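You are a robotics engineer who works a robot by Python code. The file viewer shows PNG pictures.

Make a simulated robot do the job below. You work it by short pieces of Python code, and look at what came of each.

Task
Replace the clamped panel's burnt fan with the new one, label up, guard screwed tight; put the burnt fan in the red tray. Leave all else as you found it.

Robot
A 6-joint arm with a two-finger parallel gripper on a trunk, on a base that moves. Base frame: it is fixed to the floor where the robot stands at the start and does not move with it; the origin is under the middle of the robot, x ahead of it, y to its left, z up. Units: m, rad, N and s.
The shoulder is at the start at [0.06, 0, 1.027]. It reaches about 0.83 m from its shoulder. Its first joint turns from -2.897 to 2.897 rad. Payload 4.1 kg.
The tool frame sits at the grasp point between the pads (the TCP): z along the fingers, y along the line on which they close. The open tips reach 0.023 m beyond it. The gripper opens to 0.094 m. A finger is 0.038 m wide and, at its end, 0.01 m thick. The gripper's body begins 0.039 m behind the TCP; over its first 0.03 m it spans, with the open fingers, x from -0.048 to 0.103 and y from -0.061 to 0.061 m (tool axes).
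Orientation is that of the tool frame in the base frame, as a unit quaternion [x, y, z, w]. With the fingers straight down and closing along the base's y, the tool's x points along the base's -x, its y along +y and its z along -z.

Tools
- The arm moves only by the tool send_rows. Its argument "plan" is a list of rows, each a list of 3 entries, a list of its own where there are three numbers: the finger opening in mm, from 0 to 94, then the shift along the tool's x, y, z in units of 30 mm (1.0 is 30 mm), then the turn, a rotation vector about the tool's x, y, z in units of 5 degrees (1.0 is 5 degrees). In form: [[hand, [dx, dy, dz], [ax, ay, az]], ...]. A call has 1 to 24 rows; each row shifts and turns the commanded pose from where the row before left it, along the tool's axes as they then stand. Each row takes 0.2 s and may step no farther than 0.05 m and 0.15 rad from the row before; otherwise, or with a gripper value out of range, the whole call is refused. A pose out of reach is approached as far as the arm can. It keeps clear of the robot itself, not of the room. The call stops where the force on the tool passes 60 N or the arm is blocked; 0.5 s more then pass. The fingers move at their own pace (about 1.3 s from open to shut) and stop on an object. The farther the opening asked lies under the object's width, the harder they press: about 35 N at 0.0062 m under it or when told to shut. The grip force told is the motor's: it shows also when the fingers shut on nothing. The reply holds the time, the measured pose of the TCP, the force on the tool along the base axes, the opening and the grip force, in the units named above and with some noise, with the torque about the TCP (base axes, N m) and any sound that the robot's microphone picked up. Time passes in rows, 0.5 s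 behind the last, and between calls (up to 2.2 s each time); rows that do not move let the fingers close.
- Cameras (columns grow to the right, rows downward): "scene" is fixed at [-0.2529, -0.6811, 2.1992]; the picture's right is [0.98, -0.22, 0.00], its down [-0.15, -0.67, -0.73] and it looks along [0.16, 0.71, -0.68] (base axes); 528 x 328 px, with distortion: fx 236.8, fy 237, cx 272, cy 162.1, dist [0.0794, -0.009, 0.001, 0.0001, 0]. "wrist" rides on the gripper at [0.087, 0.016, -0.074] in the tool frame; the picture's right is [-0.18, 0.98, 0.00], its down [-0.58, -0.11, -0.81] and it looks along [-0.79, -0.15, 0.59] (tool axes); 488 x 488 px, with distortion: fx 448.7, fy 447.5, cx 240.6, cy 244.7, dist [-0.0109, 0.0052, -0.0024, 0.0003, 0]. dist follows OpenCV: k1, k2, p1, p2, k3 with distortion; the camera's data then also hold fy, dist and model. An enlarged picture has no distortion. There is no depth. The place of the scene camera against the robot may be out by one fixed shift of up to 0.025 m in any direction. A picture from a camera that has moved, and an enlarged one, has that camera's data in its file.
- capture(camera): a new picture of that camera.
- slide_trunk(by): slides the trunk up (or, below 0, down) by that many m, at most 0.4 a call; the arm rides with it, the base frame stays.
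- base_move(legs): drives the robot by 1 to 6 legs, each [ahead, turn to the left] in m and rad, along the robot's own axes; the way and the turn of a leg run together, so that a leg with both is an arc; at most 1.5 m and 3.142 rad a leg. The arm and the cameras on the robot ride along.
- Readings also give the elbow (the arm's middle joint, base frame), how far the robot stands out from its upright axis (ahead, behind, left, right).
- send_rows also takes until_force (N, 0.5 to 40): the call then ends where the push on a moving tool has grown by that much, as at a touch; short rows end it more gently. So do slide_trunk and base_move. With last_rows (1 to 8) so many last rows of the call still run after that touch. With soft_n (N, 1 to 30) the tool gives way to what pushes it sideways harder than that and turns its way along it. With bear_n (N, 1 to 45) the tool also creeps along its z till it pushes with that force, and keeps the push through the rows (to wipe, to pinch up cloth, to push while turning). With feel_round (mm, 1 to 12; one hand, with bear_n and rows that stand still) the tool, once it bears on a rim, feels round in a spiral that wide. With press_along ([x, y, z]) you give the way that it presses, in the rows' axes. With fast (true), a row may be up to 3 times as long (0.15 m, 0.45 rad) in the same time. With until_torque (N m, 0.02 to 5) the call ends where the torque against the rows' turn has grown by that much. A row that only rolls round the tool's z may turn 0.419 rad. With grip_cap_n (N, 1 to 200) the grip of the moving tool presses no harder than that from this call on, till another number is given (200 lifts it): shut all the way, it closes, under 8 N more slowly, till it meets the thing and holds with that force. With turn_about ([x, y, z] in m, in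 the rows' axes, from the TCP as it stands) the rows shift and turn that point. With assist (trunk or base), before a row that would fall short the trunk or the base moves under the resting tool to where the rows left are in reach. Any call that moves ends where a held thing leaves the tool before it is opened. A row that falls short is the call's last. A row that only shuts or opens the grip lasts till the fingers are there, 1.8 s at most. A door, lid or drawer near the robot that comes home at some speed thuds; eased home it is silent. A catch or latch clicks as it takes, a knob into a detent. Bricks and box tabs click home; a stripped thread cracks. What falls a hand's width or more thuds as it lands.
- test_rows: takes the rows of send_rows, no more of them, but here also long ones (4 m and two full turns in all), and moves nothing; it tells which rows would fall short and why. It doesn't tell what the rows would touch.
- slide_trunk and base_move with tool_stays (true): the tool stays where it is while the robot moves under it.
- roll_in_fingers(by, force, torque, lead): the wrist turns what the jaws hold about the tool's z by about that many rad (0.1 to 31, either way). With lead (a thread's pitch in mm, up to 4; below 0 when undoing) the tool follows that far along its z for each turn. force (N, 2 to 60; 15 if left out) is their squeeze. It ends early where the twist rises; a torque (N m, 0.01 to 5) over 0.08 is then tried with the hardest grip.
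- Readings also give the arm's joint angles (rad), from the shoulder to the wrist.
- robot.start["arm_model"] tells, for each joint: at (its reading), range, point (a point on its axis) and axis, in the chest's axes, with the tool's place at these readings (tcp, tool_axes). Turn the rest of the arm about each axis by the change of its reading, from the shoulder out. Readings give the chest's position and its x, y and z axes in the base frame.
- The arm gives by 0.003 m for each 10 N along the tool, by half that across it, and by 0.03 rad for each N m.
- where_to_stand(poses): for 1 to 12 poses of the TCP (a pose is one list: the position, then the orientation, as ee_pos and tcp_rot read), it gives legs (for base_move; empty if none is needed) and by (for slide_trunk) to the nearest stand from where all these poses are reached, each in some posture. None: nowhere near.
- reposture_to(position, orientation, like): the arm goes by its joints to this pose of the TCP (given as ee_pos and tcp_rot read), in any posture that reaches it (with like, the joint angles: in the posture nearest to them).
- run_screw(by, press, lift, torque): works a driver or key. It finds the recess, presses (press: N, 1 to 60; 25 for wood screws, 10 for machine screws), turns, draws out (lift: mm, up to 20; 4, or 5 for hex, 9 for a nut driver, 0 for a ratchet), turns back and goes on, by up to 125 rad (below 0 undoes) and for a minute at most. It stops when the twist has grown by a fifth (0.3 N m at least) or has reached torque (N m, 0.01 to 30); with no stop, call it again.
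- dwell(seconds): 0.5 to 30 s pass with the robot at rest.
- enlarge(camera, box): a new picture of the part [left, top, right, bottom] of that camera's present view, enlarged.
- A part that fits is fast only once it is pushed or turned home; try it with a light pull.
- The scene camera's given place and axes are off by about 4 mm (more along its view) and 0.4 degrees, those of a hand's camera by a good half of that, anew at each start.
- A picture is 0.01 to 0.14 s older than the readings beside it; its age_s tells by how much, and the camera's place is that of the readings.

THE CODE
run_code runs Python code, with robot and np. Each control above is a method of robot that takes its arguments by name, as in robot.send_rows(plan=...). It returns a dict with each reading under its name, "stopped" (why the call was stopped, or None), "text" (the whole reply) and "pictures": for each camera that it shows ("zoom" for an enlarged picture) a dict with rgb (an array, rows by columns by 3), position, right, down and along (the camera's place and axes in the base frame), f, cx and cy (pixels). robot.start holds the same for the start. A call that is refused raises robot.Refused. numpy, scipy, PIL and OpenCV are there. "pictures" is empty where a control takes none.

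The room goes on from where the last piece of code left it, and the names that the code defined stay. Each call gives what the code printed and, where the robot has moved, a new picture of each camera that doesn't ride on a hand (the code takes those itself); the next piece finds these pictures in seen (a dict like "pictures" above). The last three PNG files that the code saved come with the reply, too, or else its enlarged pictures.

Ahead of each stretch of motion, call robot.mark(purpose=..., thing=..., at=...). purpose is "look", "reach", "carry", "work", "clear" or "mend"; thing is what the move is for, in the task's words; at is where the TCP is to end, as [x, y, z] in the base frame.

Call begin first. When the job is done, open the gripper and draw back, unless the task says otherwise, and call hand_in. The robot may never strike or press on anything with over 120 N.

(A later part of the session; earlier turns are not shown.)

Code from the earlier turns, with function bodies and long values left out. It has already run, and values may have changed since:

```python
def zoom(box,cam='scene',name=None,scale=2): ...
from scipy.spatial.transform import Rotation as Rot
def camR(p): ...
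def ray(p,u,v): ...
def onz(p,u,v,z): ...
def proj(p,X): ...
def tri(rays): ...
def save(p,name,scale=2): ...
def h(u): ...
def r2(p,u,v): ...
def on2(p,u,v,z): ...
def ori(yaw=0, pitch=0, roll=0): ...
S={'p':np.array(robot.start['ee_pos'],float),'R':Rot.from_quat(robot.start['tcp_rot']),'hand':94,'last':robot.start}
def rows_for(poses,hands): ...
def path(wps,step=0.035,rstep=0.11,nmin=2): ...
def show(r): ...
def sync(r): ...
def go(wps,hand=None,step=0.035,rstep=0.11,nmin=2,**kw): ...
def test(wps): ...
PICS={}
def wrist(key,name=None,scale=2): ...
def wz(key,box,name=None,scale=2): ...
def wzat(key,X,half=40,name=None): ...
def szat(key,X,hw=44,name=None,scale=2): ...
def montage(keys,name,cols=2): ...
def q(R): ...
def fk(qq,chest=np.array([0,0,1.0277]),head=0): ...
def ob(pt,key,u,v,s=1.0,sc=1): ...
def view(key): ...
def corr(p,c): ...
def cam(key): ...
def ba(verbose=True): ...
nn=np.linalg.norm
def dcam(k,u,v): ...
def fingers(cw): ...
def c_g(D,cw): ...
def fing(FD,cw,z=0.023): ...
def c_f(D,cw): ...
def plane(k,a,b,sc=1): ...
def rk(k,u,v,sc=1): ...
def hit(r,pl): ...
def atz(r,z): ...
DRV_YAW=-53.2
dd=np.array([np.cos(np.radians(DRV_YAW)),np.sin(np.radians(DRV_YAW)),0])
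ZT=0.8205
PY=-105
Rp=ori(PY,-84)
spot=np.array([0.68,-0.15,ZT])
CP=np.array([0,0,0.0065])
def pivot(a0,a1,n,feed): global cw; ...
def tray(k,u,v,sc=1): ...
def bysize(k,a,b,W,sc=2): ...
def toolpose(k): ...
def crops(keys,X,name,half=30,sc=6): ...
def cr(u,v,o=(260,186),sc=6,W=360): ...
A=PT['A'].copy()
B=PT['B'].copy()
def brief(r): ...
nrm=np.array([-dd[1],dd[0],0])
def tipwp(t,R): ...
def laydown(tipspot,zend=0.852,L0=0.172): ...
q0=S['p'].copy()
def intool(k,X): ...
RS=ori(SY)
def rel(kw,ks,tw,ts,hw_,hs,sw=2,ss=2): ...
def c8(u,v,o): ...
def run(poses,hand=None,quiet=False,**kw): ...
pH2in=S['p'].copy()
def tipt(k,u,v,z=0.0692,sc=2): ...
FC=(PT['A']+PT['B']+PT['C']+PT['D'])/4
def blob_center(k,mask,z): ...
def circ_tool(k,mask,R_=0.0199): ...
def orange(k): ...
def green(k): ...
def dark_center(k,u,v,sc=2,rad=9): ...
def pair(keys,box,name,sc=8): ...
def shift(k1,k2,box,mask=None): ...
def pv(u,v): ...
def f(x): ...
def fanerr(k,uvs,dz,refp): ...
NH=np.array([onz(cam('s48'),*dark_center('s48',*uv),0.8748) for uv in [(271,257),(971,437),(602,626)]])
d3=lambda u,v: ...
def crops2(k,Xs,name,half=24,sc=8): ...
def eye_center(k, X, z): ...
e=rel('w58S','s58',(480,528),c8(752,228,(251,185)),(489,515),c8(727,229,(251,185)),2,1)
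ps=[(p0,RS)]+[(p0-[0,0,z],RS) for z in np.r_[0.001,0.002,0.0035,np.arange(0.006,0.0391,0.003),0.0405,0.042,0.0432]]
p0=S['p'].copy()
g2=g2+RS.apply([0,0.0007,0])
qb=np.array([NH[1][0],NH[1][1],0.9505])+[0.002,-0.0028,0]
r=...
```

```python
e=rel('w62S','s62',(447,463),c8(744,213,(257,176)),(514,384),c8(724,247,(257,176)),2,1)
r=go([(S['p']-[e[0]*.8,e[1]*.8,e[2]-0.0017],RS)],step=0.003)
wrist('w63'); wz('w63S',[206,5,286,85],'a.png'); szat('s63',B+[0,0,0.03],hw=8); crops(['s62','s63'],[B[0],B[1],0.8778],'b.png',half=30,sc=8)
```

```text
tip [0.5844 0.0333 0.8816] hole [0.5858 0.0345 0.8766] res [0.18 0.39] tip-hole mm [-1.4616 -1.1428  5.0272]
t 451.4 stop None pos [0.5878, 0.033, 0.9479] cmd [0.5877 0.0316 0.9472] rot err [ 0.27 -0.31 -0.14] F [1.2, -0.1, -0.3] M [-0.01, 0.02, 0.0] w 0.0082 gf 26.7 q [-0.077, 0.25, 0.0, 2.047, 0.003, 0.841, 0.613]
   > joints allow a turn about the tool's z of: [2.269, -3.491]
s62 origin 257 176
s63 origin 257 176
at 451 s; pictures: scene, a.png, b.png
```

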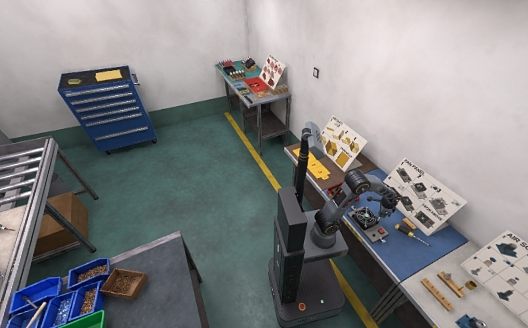

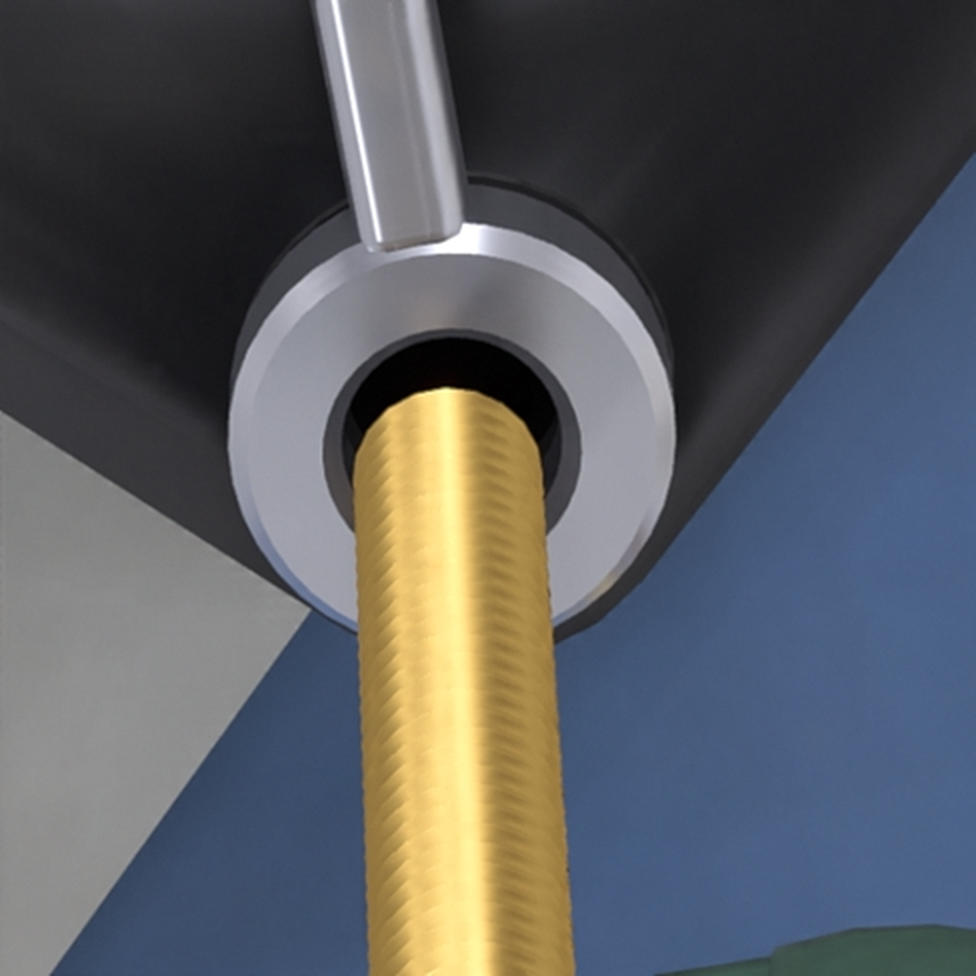

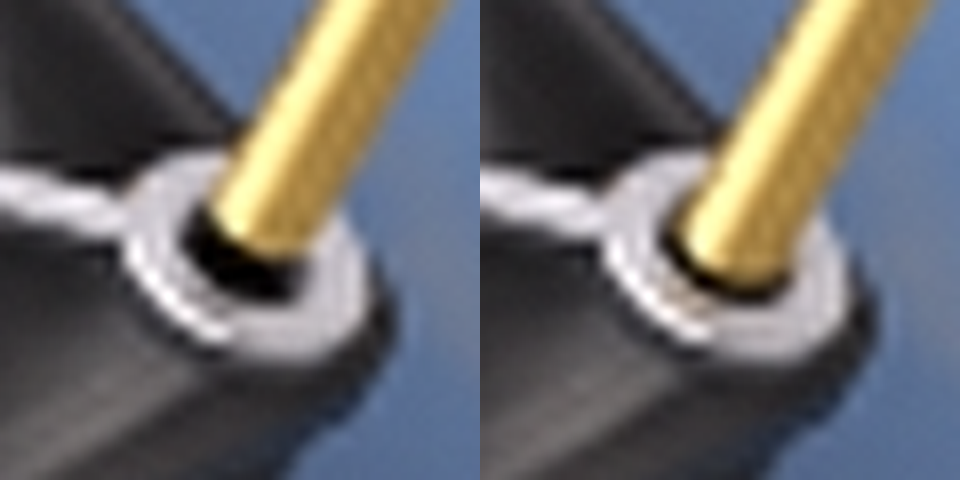

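```python
tt=tipt('w63S',447,463,0.0703); t0=tipt('w58S',480,528,0.0703); hd=tipt('w59S',489,712,0.0183); print(tt,t0,hd)
ax=(tt-hd)/nn(tt-hd); rv=np.cross(ax,[0,0,1.]); print(np.degrees(rv))
p0=S['p'].copy(); T0=p0+RS.apply(tt)
ps=[]
for z in np.r_[0.001,0.002,0.0035,np.arange(0.006,0.0391,0.003),0.0405,0.042,0.0428]:
    R_=RS*Rot.from_rotvec(rv*0.8*np.clip((z-0.002)/0.008,0,1)); ps.append((T0-[0,0,z]-R_.apply(tt)+RS.apply([ax[0],ax[1],0])*0.2*z,R_))
r=run(ps,until_force=3)
wrist('w64'); wz('w64S',[188,70,308,190],'a.png'); szat('s64',FC,hw=17,name='b.png')
```

```text
[ 0.0029 -0.0007  0.0703] [ 0.0009 -0.0002  0.0703] [0.0002 0.0001 0.0183]
[-0.884  -2.9876  0.    ]
t 455.2 stop None pos [0.5855, 0.0343, 0.9044] cmd [0.5843 0.0325 0.9044] rot err [ 0.24 -0.21  0.34] F [0.9, -0.5, 0.7] M [0.0, -0.03, 0.04] w 0.0082 gf 26.5 q [-0.089, 0.311, 0.0, 2.119, -0.016, 0.667, 0.632]
   > joints allow a turn about the tool's z of: [2.269, -3.665]
at 455 s; pictures: scene, a.png, b.png
```

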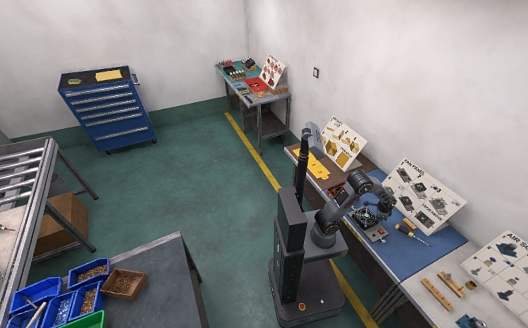

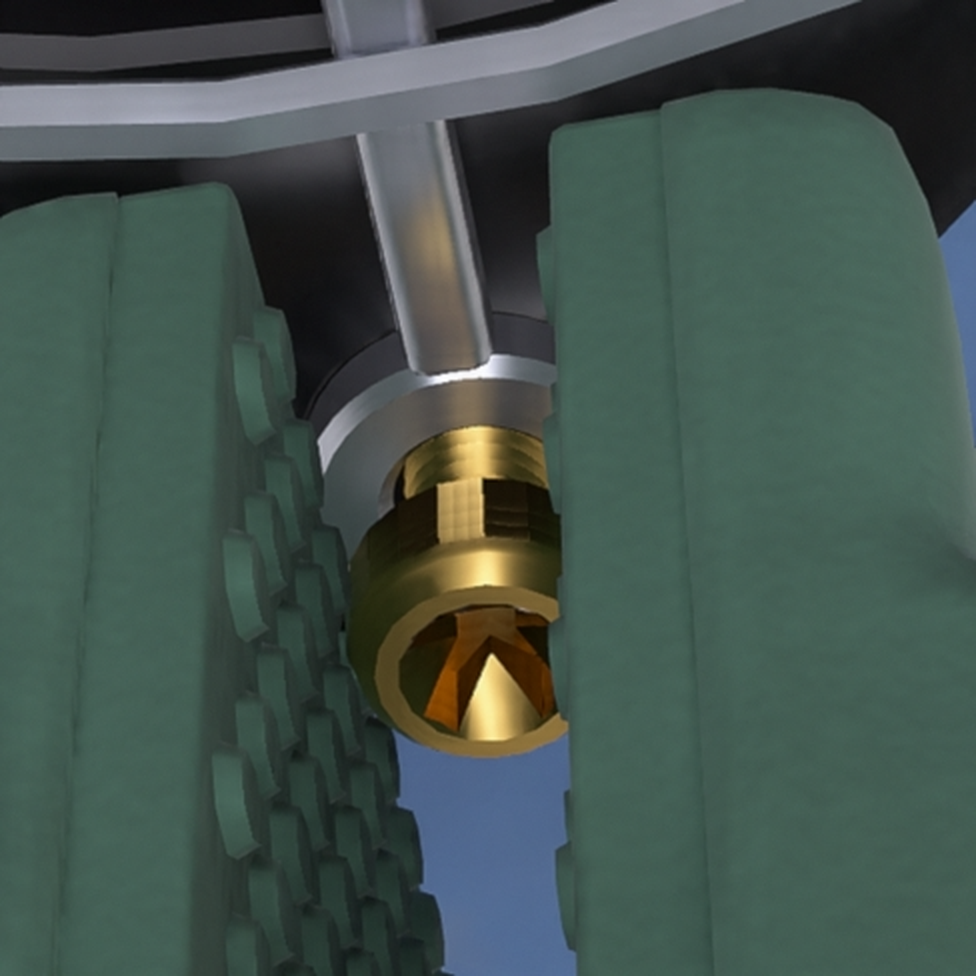

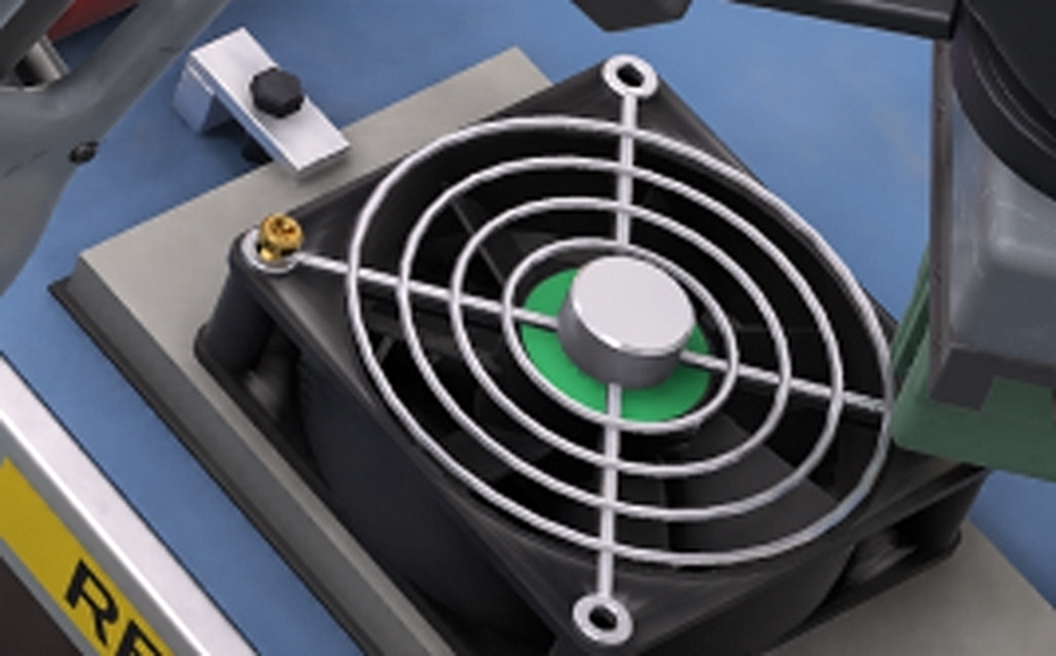

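```python
b2=atz(rk('s21',563,272,2),0.840); t2=atz(rk('s21',1048,567,2),0.8255); b1=atz(rk('s2drv',403,270,3),0.840); t1=atz(rk('s2tip',1079,752,3),0.8255)
print(b1,t1,b2,t2,np.degrees(np.arctan2(*(t2-b2)[1::-1])),(q0-b2)@dd,(q0-b2)@nrm)
p0=S['p'].copy(); R_=S['R']
robot.mark(purpose='clear',thing='far guard screw',at=(p0+[0,0,0.025]).tolist())
r=run([(p0,R_)],hand=20,quiet=True,grip_cap_n=200)
wrist('w65'); wz('w65S',[188,70,308,190]); montage(['w22B','w65S'],'c.png')
g=q0+dd*(0.029-(q0-b2)@dd); g[2]=0.8445; RD=ori(DRV_YAW)
robot.mark(purpose='reach',thing='screwdriver',at=g.tolist())
ps=path([(p0+[0.001,0,0.022],ori(-32)),([0.67,-0.005,0.922],ori(-47)),(g+[-0.001,0.001,0.04],RD),(g+[0,0,0.012],RD),(g,RD)],step=0.018)
r=run(ps,hand=[20]*3+[46]*(len(ps)-3))
wrist('w66','a.png',1); szat('s66',[0.76,-0.08,0.84],hw=30,name='b.png')
```

```text
[0.702  0.0028 0.84  ] [ 0.8249 -0.1616  0.8255] [ 0.6943 -0.0036  0.84  ] [ 0.8196 -0.1653  0.8255] -52.22328895346384 0.03206254393506697 -0.0030817125859894066
t 458.9 stop None pos [0.7089, -0.028, 0.8458] cmd [ 0.7092 -0.0286  0.8445] rot err [ 0.2  -0.1   0.12] F [0.1, 0.3, 1.0] M [0.0, 0.02, 0.0] w 0.0461 gf 0.1 q [0.059, 0.759, 0.0, 1.574, 0.003, 0.806, 0.869]
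   > joints allow a turn about the tool's z of: [2.094, -3.84]
at 459 s; pictures: scene, c.png, a.png, b.png
```

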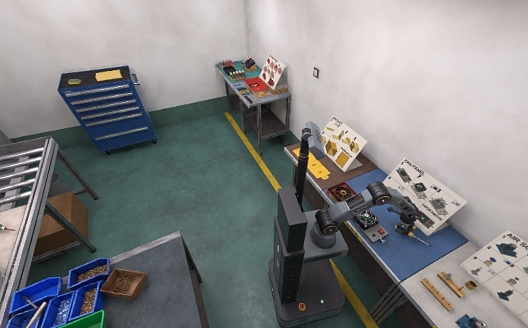

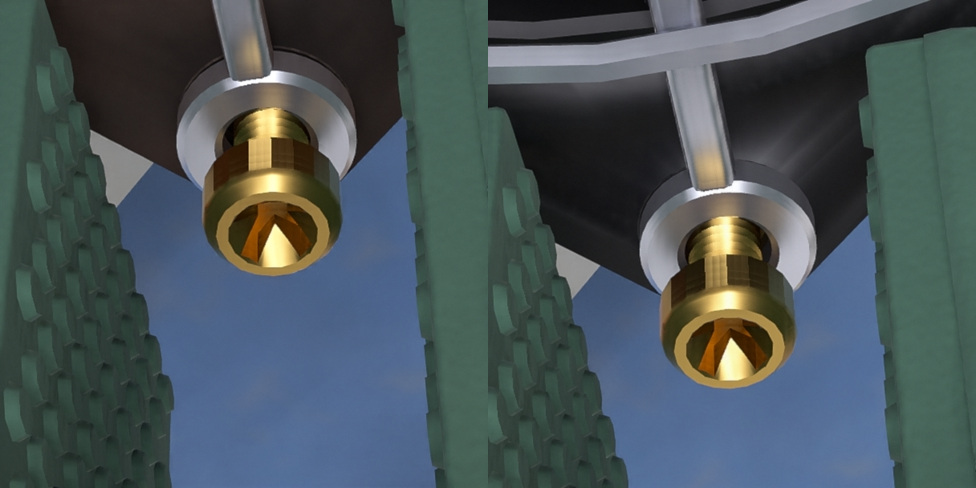

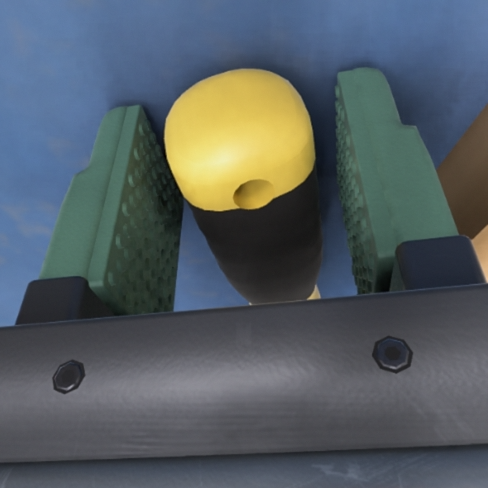

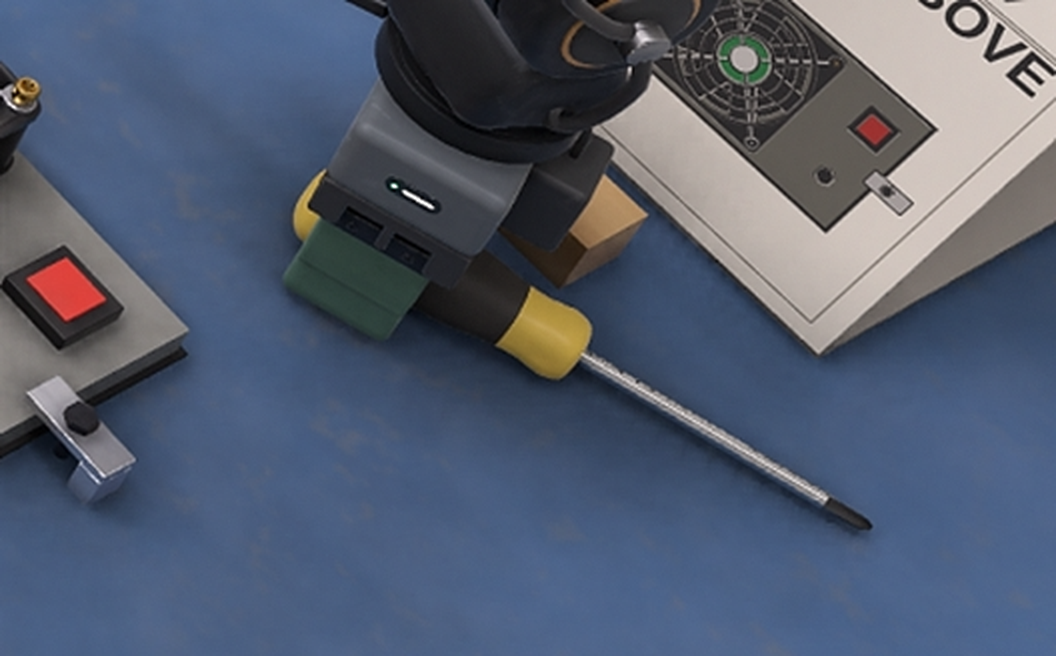

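```python
r=run([(g,RD)],hand=0)
TIP0=np.array([-0.1768,0.0007,0.021])
pp=spot+[0,0,0.008]-Rp.apply(TIP0)
robot.mark(purpose='carry',thing='screwdriver, stood on its tip to swing it in line with the fingers',at=(pp-[0,0,0.008]).tolist())
assert 0.03<r['grip_width']<0.034
r=go([(g+[-0.006,-0.007,0.047],ori(-57,-6)),([0.69,-0.085,0.991],ori(-80,-42)),(pp,Rp)],rstep=0.13)
r=go([(pp-[0,0,0.016],Rp)],step=0.0025,until_force=4)
szat('s67t',spot,hw=8)
pc=S['p'].copy(); print('tip',pc+S['R'].apply(TIP0))
robot.mark(purpose='work',thing='screwdriver: pivot it in line with the fingers',at=[0.678,-0.154,0.99])
cw=pc+Rp.apply(CP)
ps=[(pc,Rp)]*2+pivot(-84,-30,11,0.0075)
r=run(ps,hand=0,grip_cap_n=8)
szat('s68t',spot,hw=8); montage(['s67t','s68t'],'b.png'); wrist('w68','a.png')
```

```text
t 459.7 stop None pos [0.7089, -0.0278, 0.8461] cmd [ 0.7092 -0.0286  0.8445] rot err [ 0.05 -0.15  0.12] F [-0.1, 0.2, 0.8] M [-0.02, 0.0, 0.0] w 0.0328 gf 35.3 q [0.058, 0.759, 0.0, 1.574, 0.003, 0.805, 0.869]
   > mean force: [0.14, -0.13, 0.24]
   > joints allow a turn about the tool's z of: [2.094, -3.84]
t 463.3 stop None pos [0.6787, -0.1497, 1.0051] cmd [ 0.6787 -0.1521  1.0065] rot err [ 0.07 -0.23 -0.18] F [1.0, -0.5, -2.2] M [-0.05, 0.02, -0.01] w 0.0327 gf 35.2 q [0.641, 0.834, 0.0, 1.424, 1.248, 1.787, 0.826]
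   > joints allow a turn about the tool's z of: [2.094, -3.84]
t 465.0 stop stopped in row 6: the force on the tool changed by as much as was asked; the commanded pose now lies on the row's line, as far along as the tool got pos [0.6794, -0.1501, 0.9994] cmd [ 0.6787 -0.1521  0.9994] rot err [ 0.17 -0.35  0.05] F [-0.2, 0.5, 1.0] M [0.03, -0.03, 0.0] w 0.0327 gf 34.8 q [0.641, 0.85, 0.0, 1.421, 1.244, 1.785, 0.812]
   > joints allow a turn about the tool's z of: [2.094, -3.665]
   > stopped in row 6: the force on the tool changed by as much as was asked; the commanded pose now lies on the row's line, as far along as the tool got
tip [ 0.68   -0.15    0.8214]
t 468.1 stop None pos [0.6802, -0.147, 0.9975] cmd [ 0.6795 -0.149   0.9968] rot err [ 0.31 -0.96  0.2 ] F [1.7, 0.2, 4.7] M [0.05, -0.28, -0.01] w 0.0333 gf 9.8 q [0.478, 0.557, 0.0, 1.492, 0.552, 1.253, 1.131]
   > joints allow a turn about the tool's z of: [1.745, -4.014]
at 468 s; pictures: scene, b.png, a.png
```

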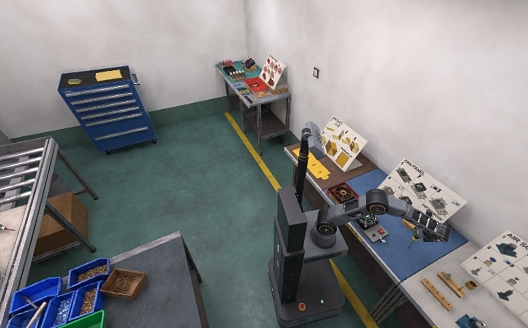

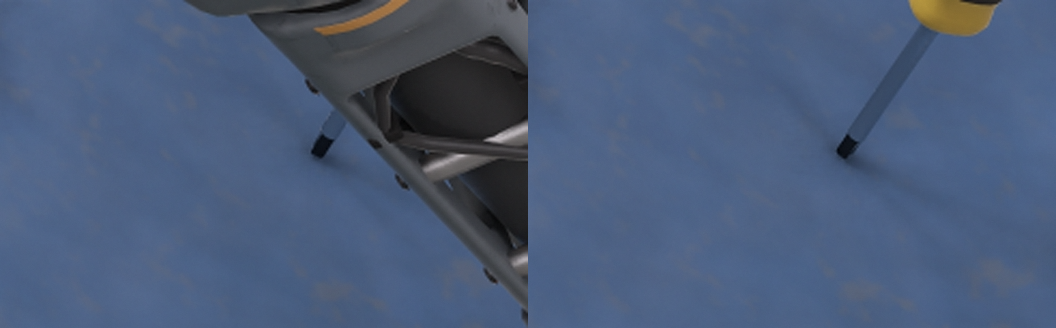

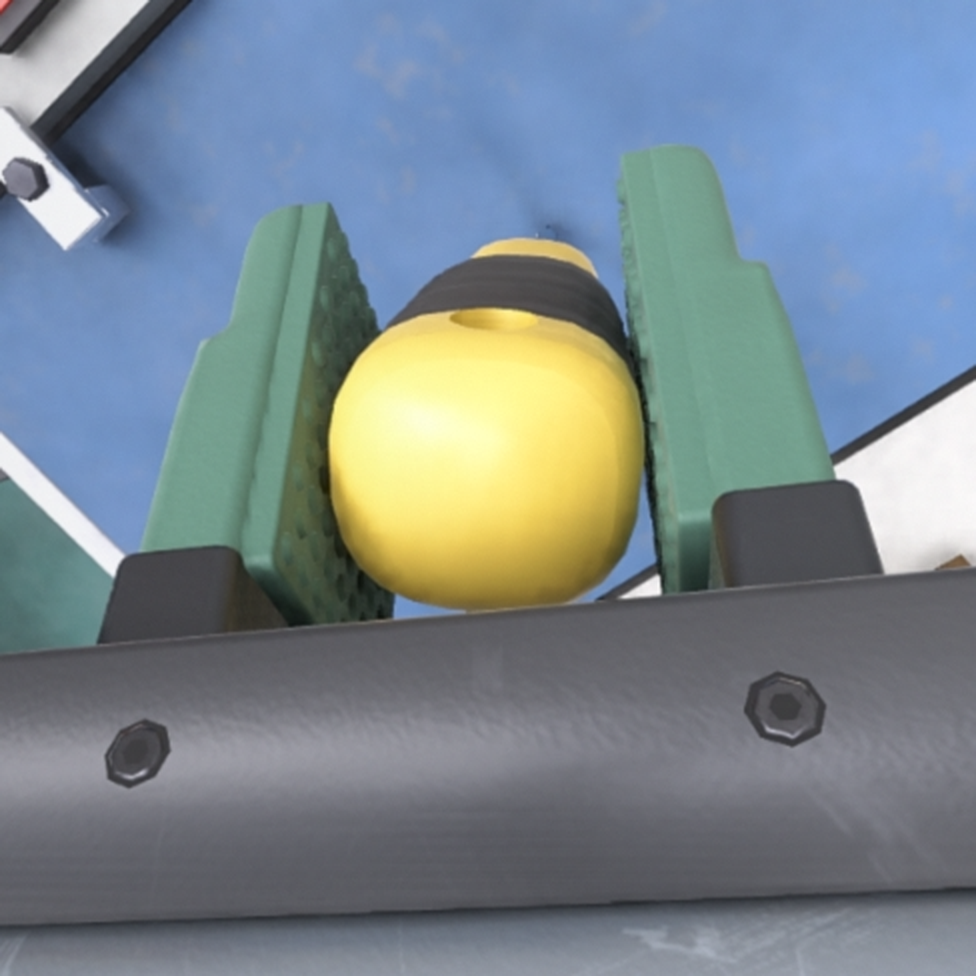

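```python
tw=atz(rk('s68t',842,153),ZT); print(tw,atz(rk('s67t',317,153),ZT),atz(rk('w68',548,229,2),ZT),bysize('w68',(329,455),(643,450),0.0315))
p0=S['p'].copy(); p1=np.array([tw[0]+0.0002,tw[1]-0.001,0.9885])
ps=[]
for i in range(1,8):
    s=[.16,.33,.5,.67,.83,.95,1][i-1]; q_=p0+(p1-p0)*s**0.55; q_[1]=p0[1]+(p1[1]-p0[1])*s
    ps.append((q_,ori(PY,-30+30*s)))
r=run(ps,hand=0)
szat('s69t',spot,hw=8); szat('s69h',[0.68,-0.15,0.97],hw=12); montage(['s69t','s69h'],'b.png')
wrist('w69','a.png')
```

```text
[ 0.6844 -0.1492  0.8205] [ 0.6855 -0.1495  0.8205] [ 0.6845 -0.1491  0.8205] [ 0.0111  0.0005 -0.0137]
t 469.8 stop None pos [0.6847, -0.1484, 0.9907] cmd [ 0.6846 -0.1502  0.9885] rot err [-0.27 -0.21  0.05] F [-0.3, 1.4, 8.1] M [-0.03, 0.12, -0.05] w 0.0326 gf 5.8 q [0.3, 0.52, 0.0, 1.496, -0.003, 1.121, 1.534]
   > joints allow a turn about the tool's z of: [1.396, -4.538]
at 470 s; pictures: scene, b.png, a.png
```

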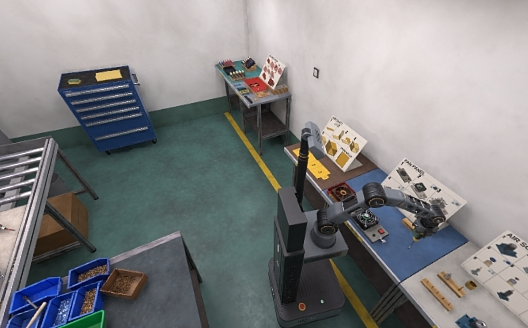

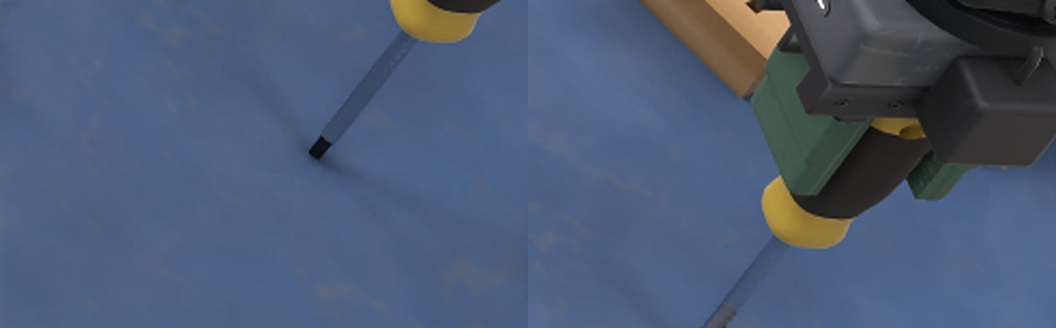

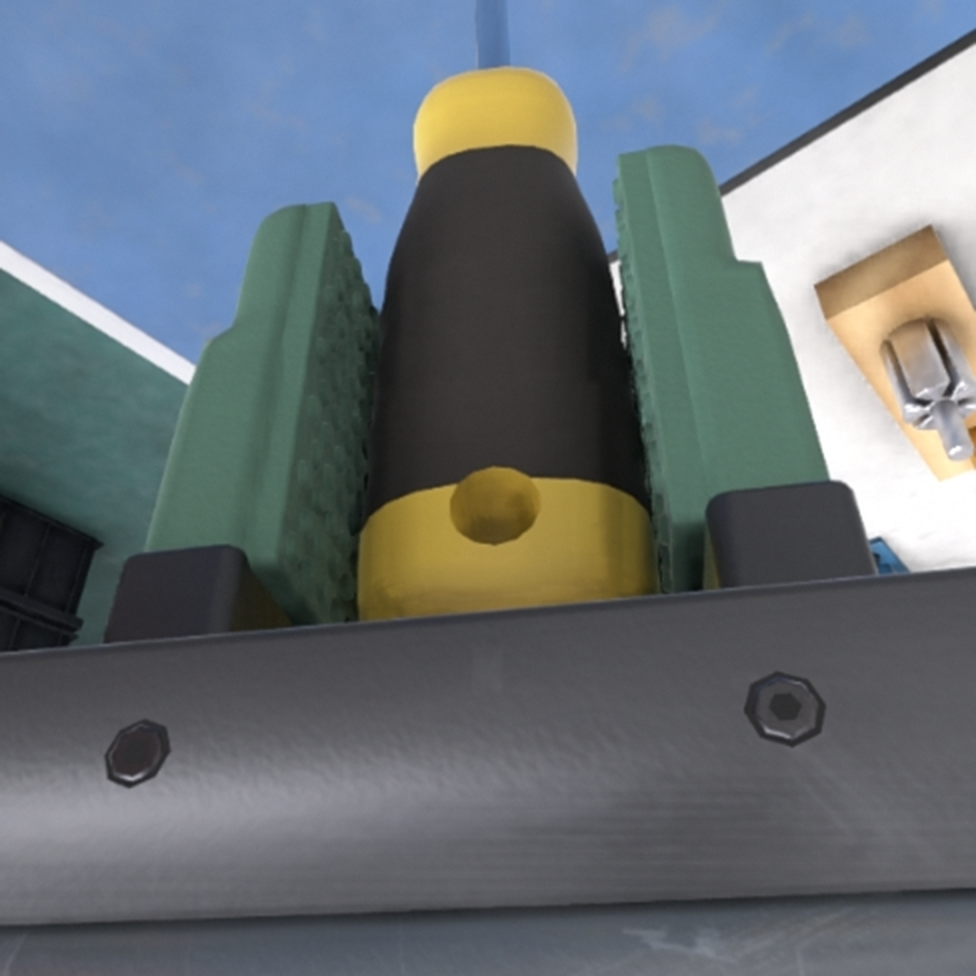

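```python
tp,tR=toolpose('w69'); tw=atz(rk('s69t',315,154),ZT); print(tR.inv().apply(tw-tp),tR.inv().apply(tw-PICS['w69']['tcp']), tR.inv().apply(hit(rk('s69t',409,34),(tp,tR.apply([0,1,0])))-tp))
hb=atz(rk('w65S',728,349),0.886); ha=atz(rk('s64',284,227,2),0.886); print(hb,atz(rk('s66',29,87,2),0.886),ha)
TIP=np.array([0.0005,0.001,0.1695]); RB=ori(-70)
pb=np.array([0.5845,0.0340,0.886+0.009])-RB.apply(TIP)+[0.001,-0.0015,-0.001]
robot.mark(purpose='carry',thing='screwdriver to the far guard screw',at=pb.tolist())
r=run([(S['p']+[0,0,0.001],S['R'])]*2,hand=0,grip_cap_n=200)
r=go([([0.675,-0.133,1.035],ori(-100)),([0.62,-0.03,1.085],ori(-80)),(pb,RB)],step=0.028)
szat('s70',B+[0,0,0.035],hw=8,name='b.png',scale=3); wrist('w70'); wz('w70T',[200,0,280,80]); montage(['w10T','w70T'],'a.png')
print(toolpose('w70')[0],fk(r['joint angles'],np.array([.14,.0006,1.0275]),.0036)[0])
```

```text
[-0.0004 -0.0007  0.1712] [-0.0006 -0.0007  0.1702] [-0.0012  0.      0.0816]
[0.5852 0.0341 0.886 ] [0.5844 0.0334 0.886 ] [0.4574 0.1101 0.886 ]
t 470.4 stop None pos [0.6844, -0.1488, 0.9906] cmd [ 0.6846 -0.1502  0.9895] rot err [-0.13 -0.39  0.14] F [-0.1, -0.7, 5.8] M [-0.01, 0.09, -0.01] w 0.0318 gf 32.6 q [0.302, 0.518, 0.0, 1.497, 0.0, 1.119, 1.531]
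   > joints allow a turn about the tool's z of: [1.396, -4.538]
t 472.8 stop None pos [0.5831, 0.0341, 1.0637] cmd [0.5847 0.0317 1.0635] rot err [-0.07 -0.09  0.11] F [-0.8, 0.9, -0.6] M [0.01, -0.01, -0.04] w 0.0317 gf 32.7 q [-0.082, 0.075, 0.0, 1.888, 0.0, 1.178, 1.304]
   > joints allow a turn about the tool's z of: [1.571, -4.189]
[0.5834 0.0343 1.0637] [0.5833 0.0337 1.0639]
at 473 s; pictures: scene, b.png, a.png
```

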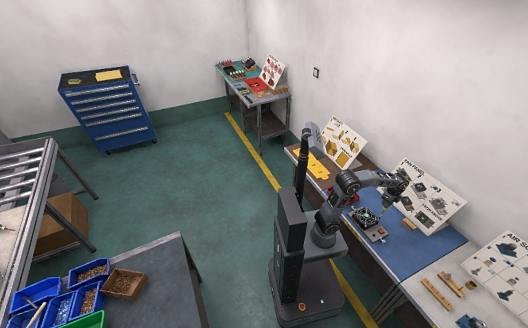

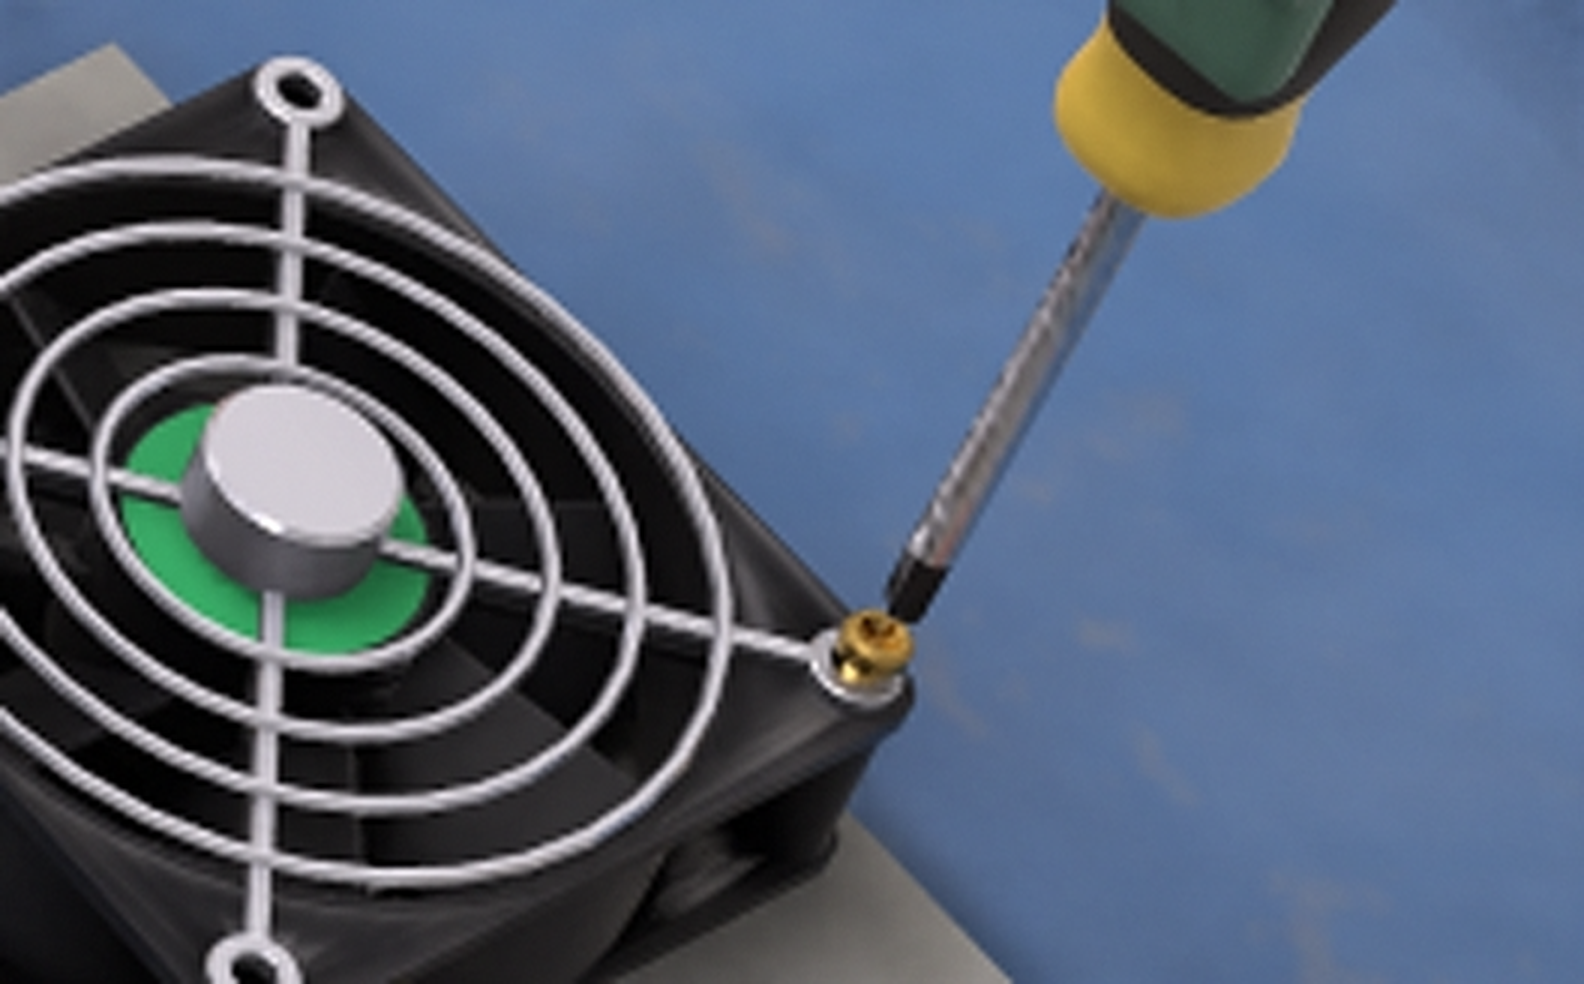

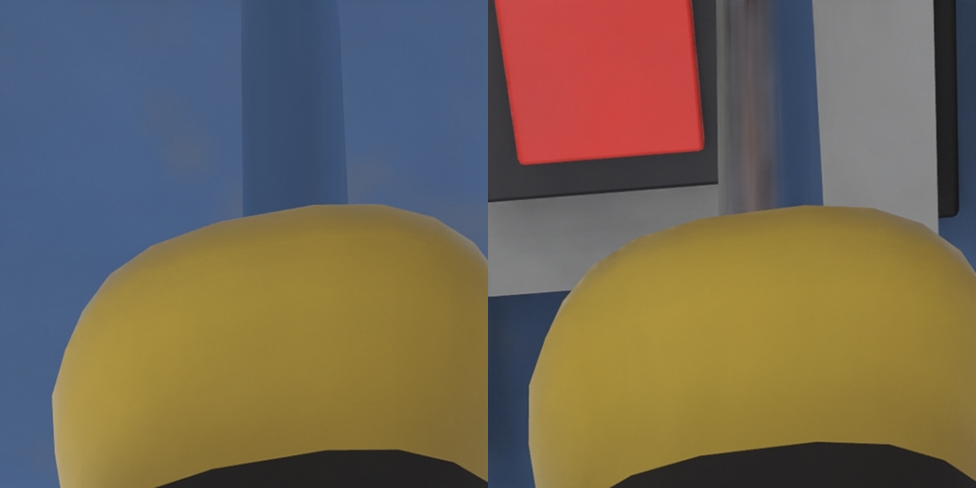

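```python
tipw=atz(rk('s70',903,607,3),1.0638-0.1695); Bs=atz(rk('s70',878,630,3),0.8855); print(tipw,Bs,(tipw-Bs)*1e3)
X=hit(rk('s70',903,607,3),plane('w70T',(764.5,2),(771,205))); print(X,(X-Bs)*1e3,intool('w70',X),intool('w70',tipw))
e=tipw-Bs
if nn(e[:2])>0.001:
    r=go([(S['p']-[e[0]*.8,e[1]*.8,0.003],S['R'])])
szat('s71',B+[0,0,0.035],hw=8); wrist('w71'); crops(['s70','s71'],B,'b.png')
```

```text
[0.5843 0.0324 0.8943] [0.5849 0.0346 0.8855] [-0.5921 -2.2731  8.8   ]
[0.5833 0.0316 0.8958] [-1.5482 -3.0747 10.2595] [-0.0024 -0.001   0.1679] [-0.002   0.0002  0.1694]
t 473.4 stop None pos [0.5843, 0.0348, 1.0608] cmd [0.5852 0.0335 1.0605] rot err [0.   0.   0.11] F [0.0, -0.1, -1.2] M [0.02, -0.01, 0.03] w 0.0317 gf 32.4 q [-0.086, 0.08, 0.0, 1.89, 0.0, 1.169, 1.307]
   > joints allow a turn about the tool's z of: [1.571, -4.189]
s70 origin 260 186
s71 origin 260 186
at 473 s; pictures: scene, b.png
```

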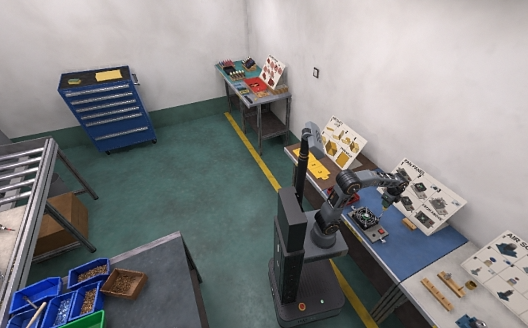

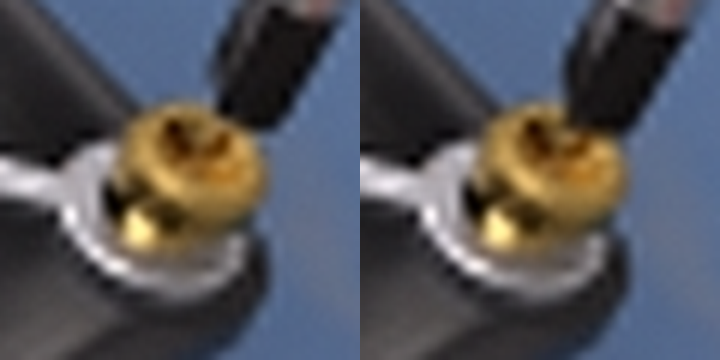

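```python
robot.mark(purpose='work',thing='far guard screw: drive in and tighten',at=[B[0],B[1],B[2]+0.168])
keys=['s71']; tot=0
for i in range(2):
    r=robot.run_screw(by=40,press=10,lift=4); brief(r); sync(r); tot+=r['turned']
    k='s72_%d'%i; szat(k,B+[0,0,0.035],hw=8); keys.append(k)
    if r['stopped']: break
print(tot); crops(keys+['s12'],B,'b.png'); wrist('w72','c.png',1)
```

```text
{'stopped': None, 'clock': 529.7, 'ee_pos': [0.5832, 0.0338, 1.0556], 'tcp_rot': [0.843, 0.538, 0.007, -0.001], 'force': [0.5, 0.7, -0.3], 'moment': [0.01, -0.02, 0.06], 'grip_width': 0.0318, 'gripper_force': 32.1, 'joint angles': [-0.077, 0.075, 0.0, 1.908, 0.009, 1.145, 2.086], 'turned': 13.753}
{'stopped': None, 'clock': 576.6, 'ee_pos': [0.5845, 0.034, 1.0537], 'tcp_rot': [0.741, 0.672, 0.003, -0.001], 'force': [-0.9, 0.0, -0.6], 'moment': [0.0, 0.0, -0.03], 'grip_width': 0.0312, 'gripper_force': 31.8, 'joint angles': [-0.08, 0.082, 0.0, 1.908, 0.007, 1.147, 1.747], 'turned': 15.917}
29.67
s71 origin 260 186
s72_0 origin 260 186
s72_1 origin 260 186
s12 origin 260 186
at 577 s; pictures: scene, b.png, c.png
```

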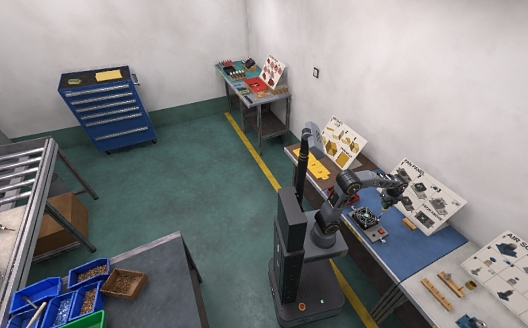

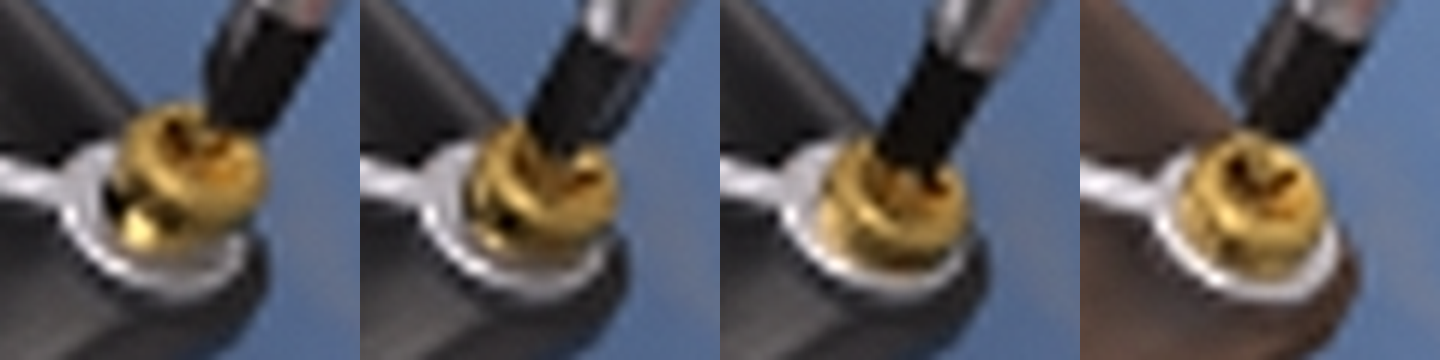

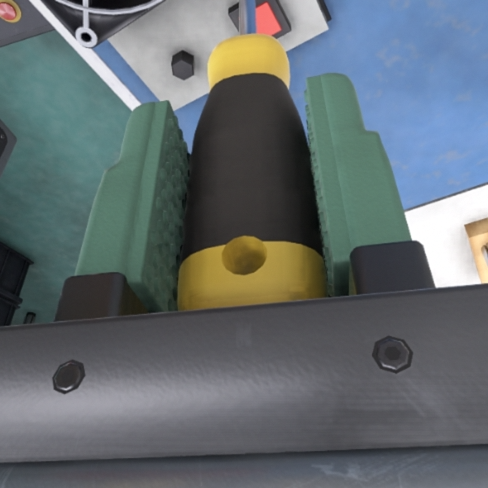

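```python
r=robot.run_screw(by=6,press=10,lift=4); brief(r); sync(r); print(r['text'][-400:])
szat('s73',B+[0,0,0.035],hw=8); crops(['s72_1','s73','s12'],B,'b.png'); wrist('w73','c.png',1)
```

```text
{'stopped': 'the twist has grown', 'clock': 592.8, 'ee_pos': [0.5854, 0.0322, 1.0502], 'tcp_rot': [-0.472, 0.882, 0.001, -0.005], 'force': [-0.3, 0.5, -0.9], 'moment': [0.01, 0.0, 0.03], 'grip_width': 0.0312, 'gripper_force': 31.5, 'joint angles': [-0.08, 0.101, 0.0, 1.901, -0.002, 1.148, -0.899], 'turned': 3.683}
31.5
joint angles: [-0.08, 0.101, 0.0, 1.901, -0.002, 1.148, -0.899]
elbow: [0.268, 0.0064, 1.3369]
trunk travel left (down, up): [-0.457, 0.133]
robot x, y, heading: [0.1413, 0.0009, 0.004]
stands out: [0.502, 0.255, 0.275, 0.268]
chest position: [0.1398, 0.0006, 1.0273]
chest axes: [[1.0, 0.0036, 0.0002], [-0.0036, 1.0, -0.0001], [-0.0002, 0.0001, 1.0]]
turned: 3.683
stopped: the twist has grown
s72_1 origin 260 186
s73 origin 260 186
s12 origin 260 186
at 593 s; pictures: scene, b.png, c.png
```

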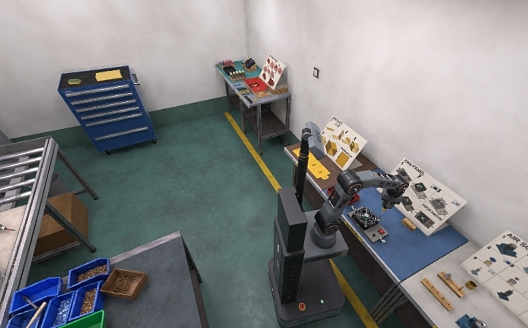

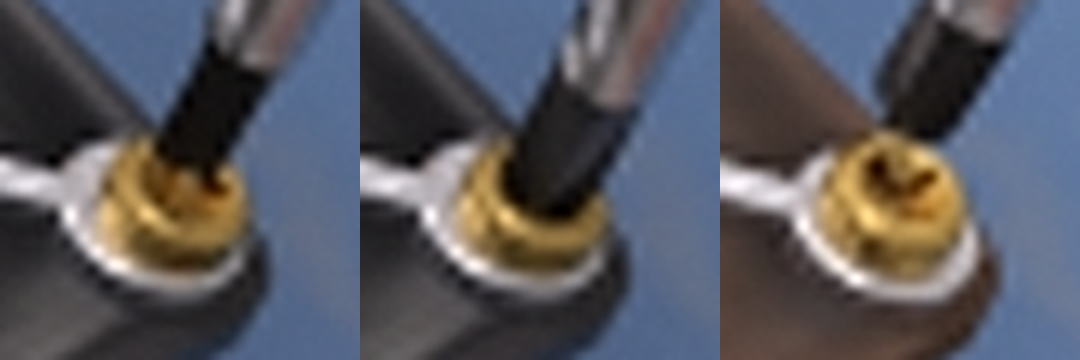

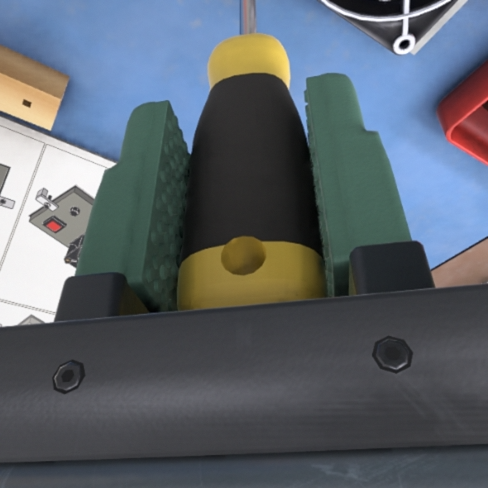

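```python
def snug(limit=0.5,steps=10,deg=3):
    r=robot.send_rows(plan=[[0,[0,0,0],[0,0,0]]]*4,bear_n=16); print(r['ee_pos'],r['force'],r['moment'],r['stopped'])
    for i in range(steps):
        r=robot.send_rows(plan=[[0,[0,0,0],[0,0,deg/5]]],turn_about=[-0.002,0,0.169])
        print((i+1)*deg,r['joint angles'][6],r['ee_pos'],r['force'],r['moment'],r['grip_width'],r['stopped'],[l for l in r['text'].split('\n') if 'sound' in l or 'heard' in l])
        if abs(r['moment'][2])>limit or r['stopped']: break
    sync(r); return r
r=snug(0.45,6,3)
szat('s74',B+[0,0,0.035],hw=8); crops(['s73','s74'],B,'b.png'); wrist('w74','c.png',1)
```

```text
[0.5852, 0.0326, 1.0488] [-1.2, -1.4, 18.0] [0.0, 0.11, -0.01] None
3 -0.848 [0.5849, 0.0327, 1.0488] [-0.4, 0.0, 13.4] [-0.01, 0.15, 0.05] 0.0312 None []
6 -0.798 [0.5842, 0.0334, 1.0477] [-0.7, -0.5, 15.0] [-0.01, 0.17, 0.09] 0.0312 None []
9 -0.744 [0.5839, 0.0334, 1.0477] [-0.7, 0.3, 16.6] [-0.03, 0.15, 0.11] 0.0312 None []
12 -0.705 [0.5837, 0.0336, 1.0477] [-1.3, 0.4, 14.0] [-0.03, 0.12, 0.39] 0.0312 None []
15 -0.649 [0.5835, 0.0326, 1.0484] [-1.1, 0.2, 17.2] [0.07, 0.07, 0.4] 0.0312 None []
18 -0.597 [0.585, 0.0339, 1.0495] [0.2, -0.4, 13.2] [0.02, -0.03, 0.47] 0.0312 None []
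s73 origin 260 186
s74 origin 260 186
at 597 s; pictures: scene, b.png, c.png
```

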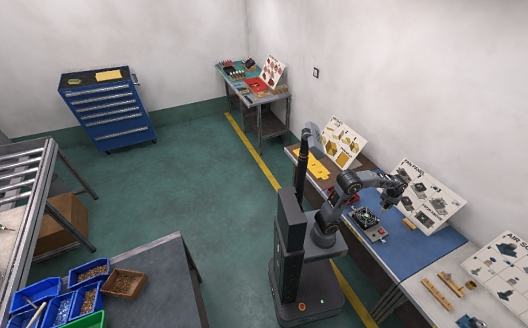

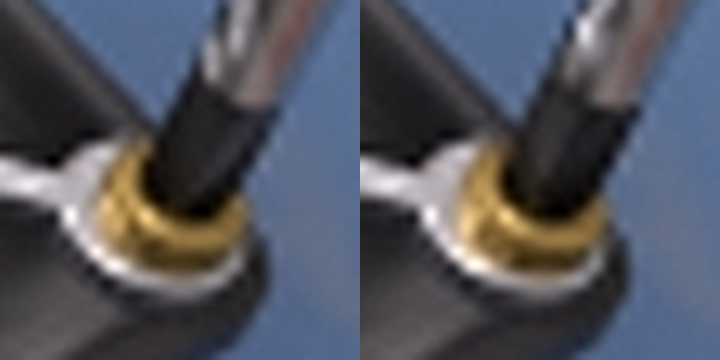

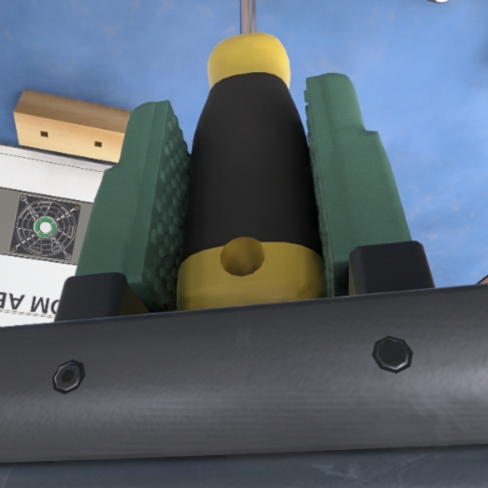

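```python
rs=[]
for k,ks,uv in [('70','70',d3(903,607)),('71','71',cr(597,110)),('72','72_1',cr(190,162))]:
    tp,tR=toolpose('w'+k); tp=(tp+PICS['w'+k]['tcp'])/2; o,d=ray(cam('s'+ks),*uv); o,d=tR.inv().apply(o-tp),tR.inv().apply(d); print(o+d*(0.1695-o[2])/d[2])
TIP=np.array([-0.001,0.0,0.1695]); RA=ori(90)
pa=np.array([0.4572,0.1100,0.8855+0.007])-RA.apply(TIP)
p0=S['p'].copy()
robot.mark(purpose='carry',thing='screwdriver to the near guard screw',at=pa.tolist())
r=run([(p0+[0,0,0.005],S['R']*Rot.from_rotvec([0,0,-0.04])),(p0+[0,0,0.018],S['R']*Rot.from_rotvec([0,0,-0.04]))])
sync(r)
r=go([([0.578,0.038,1.078],ori(46)),([0.52,0.072,1.088],ori(66)),(pa+[0.004,-0.002,0.016],ori(87)),(pa,RA)],step=0.015)
szat('s75',A+[0,0,0.035],hw=8,name='b.png',scale=3); wrist('w75','a.png',1)
tp,tR=toolpose('w75'); print(tp+tR.apply(TIP), np.array(r['ee_pos'])+tR.apply(TIP),fk(r['joint angles'],np.array([.14,.0006,1.0275]),.0036)[0])
```

```text
[-0.0019  0.0005  0.1695]
[-0.0015  0.0005  0.1695]
[-0.0013 -0.0007  0.1695]
t 597.9 stop None pos [0.5857, 0.0337, 1.0603] cmd [0.585  0.0339 1.0675] rot err [ 0.09  0.4  -1.17] F [0.1, -0.1, -1.4] M [-0.01, 0.02, 0.01] w 0.0312 gf 31.3 q [-0.082, 0.087, 0.0, 1.883, -0.002, 1.176, -0.621]
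   > joints allow a turn about the tool's z of: [3.491, -2.269]
t 600.9 stop None pos [0.4563, 0.1099, 1.0616] cmd [0.4572 0.109  1.062 ] rot err [-0.08 -0.08  0.16] F [-0.2, 0.6, -0.5] M [0.01, -0.04, -0.03] w 0.0312 gf 31.2 q [-0.394, -0.262, 0.0, 2.239, -0.002, 1.164, -1.173]
   > joints allow a turn about the tool's z of: [4.189, -1.745]
[0.457  0.1102 0.8921] [0.4567 0.1109 0.8921] [0.4564 0.1082 1.0617]
at 601 s; pictures: scene, b.png, a.png
```

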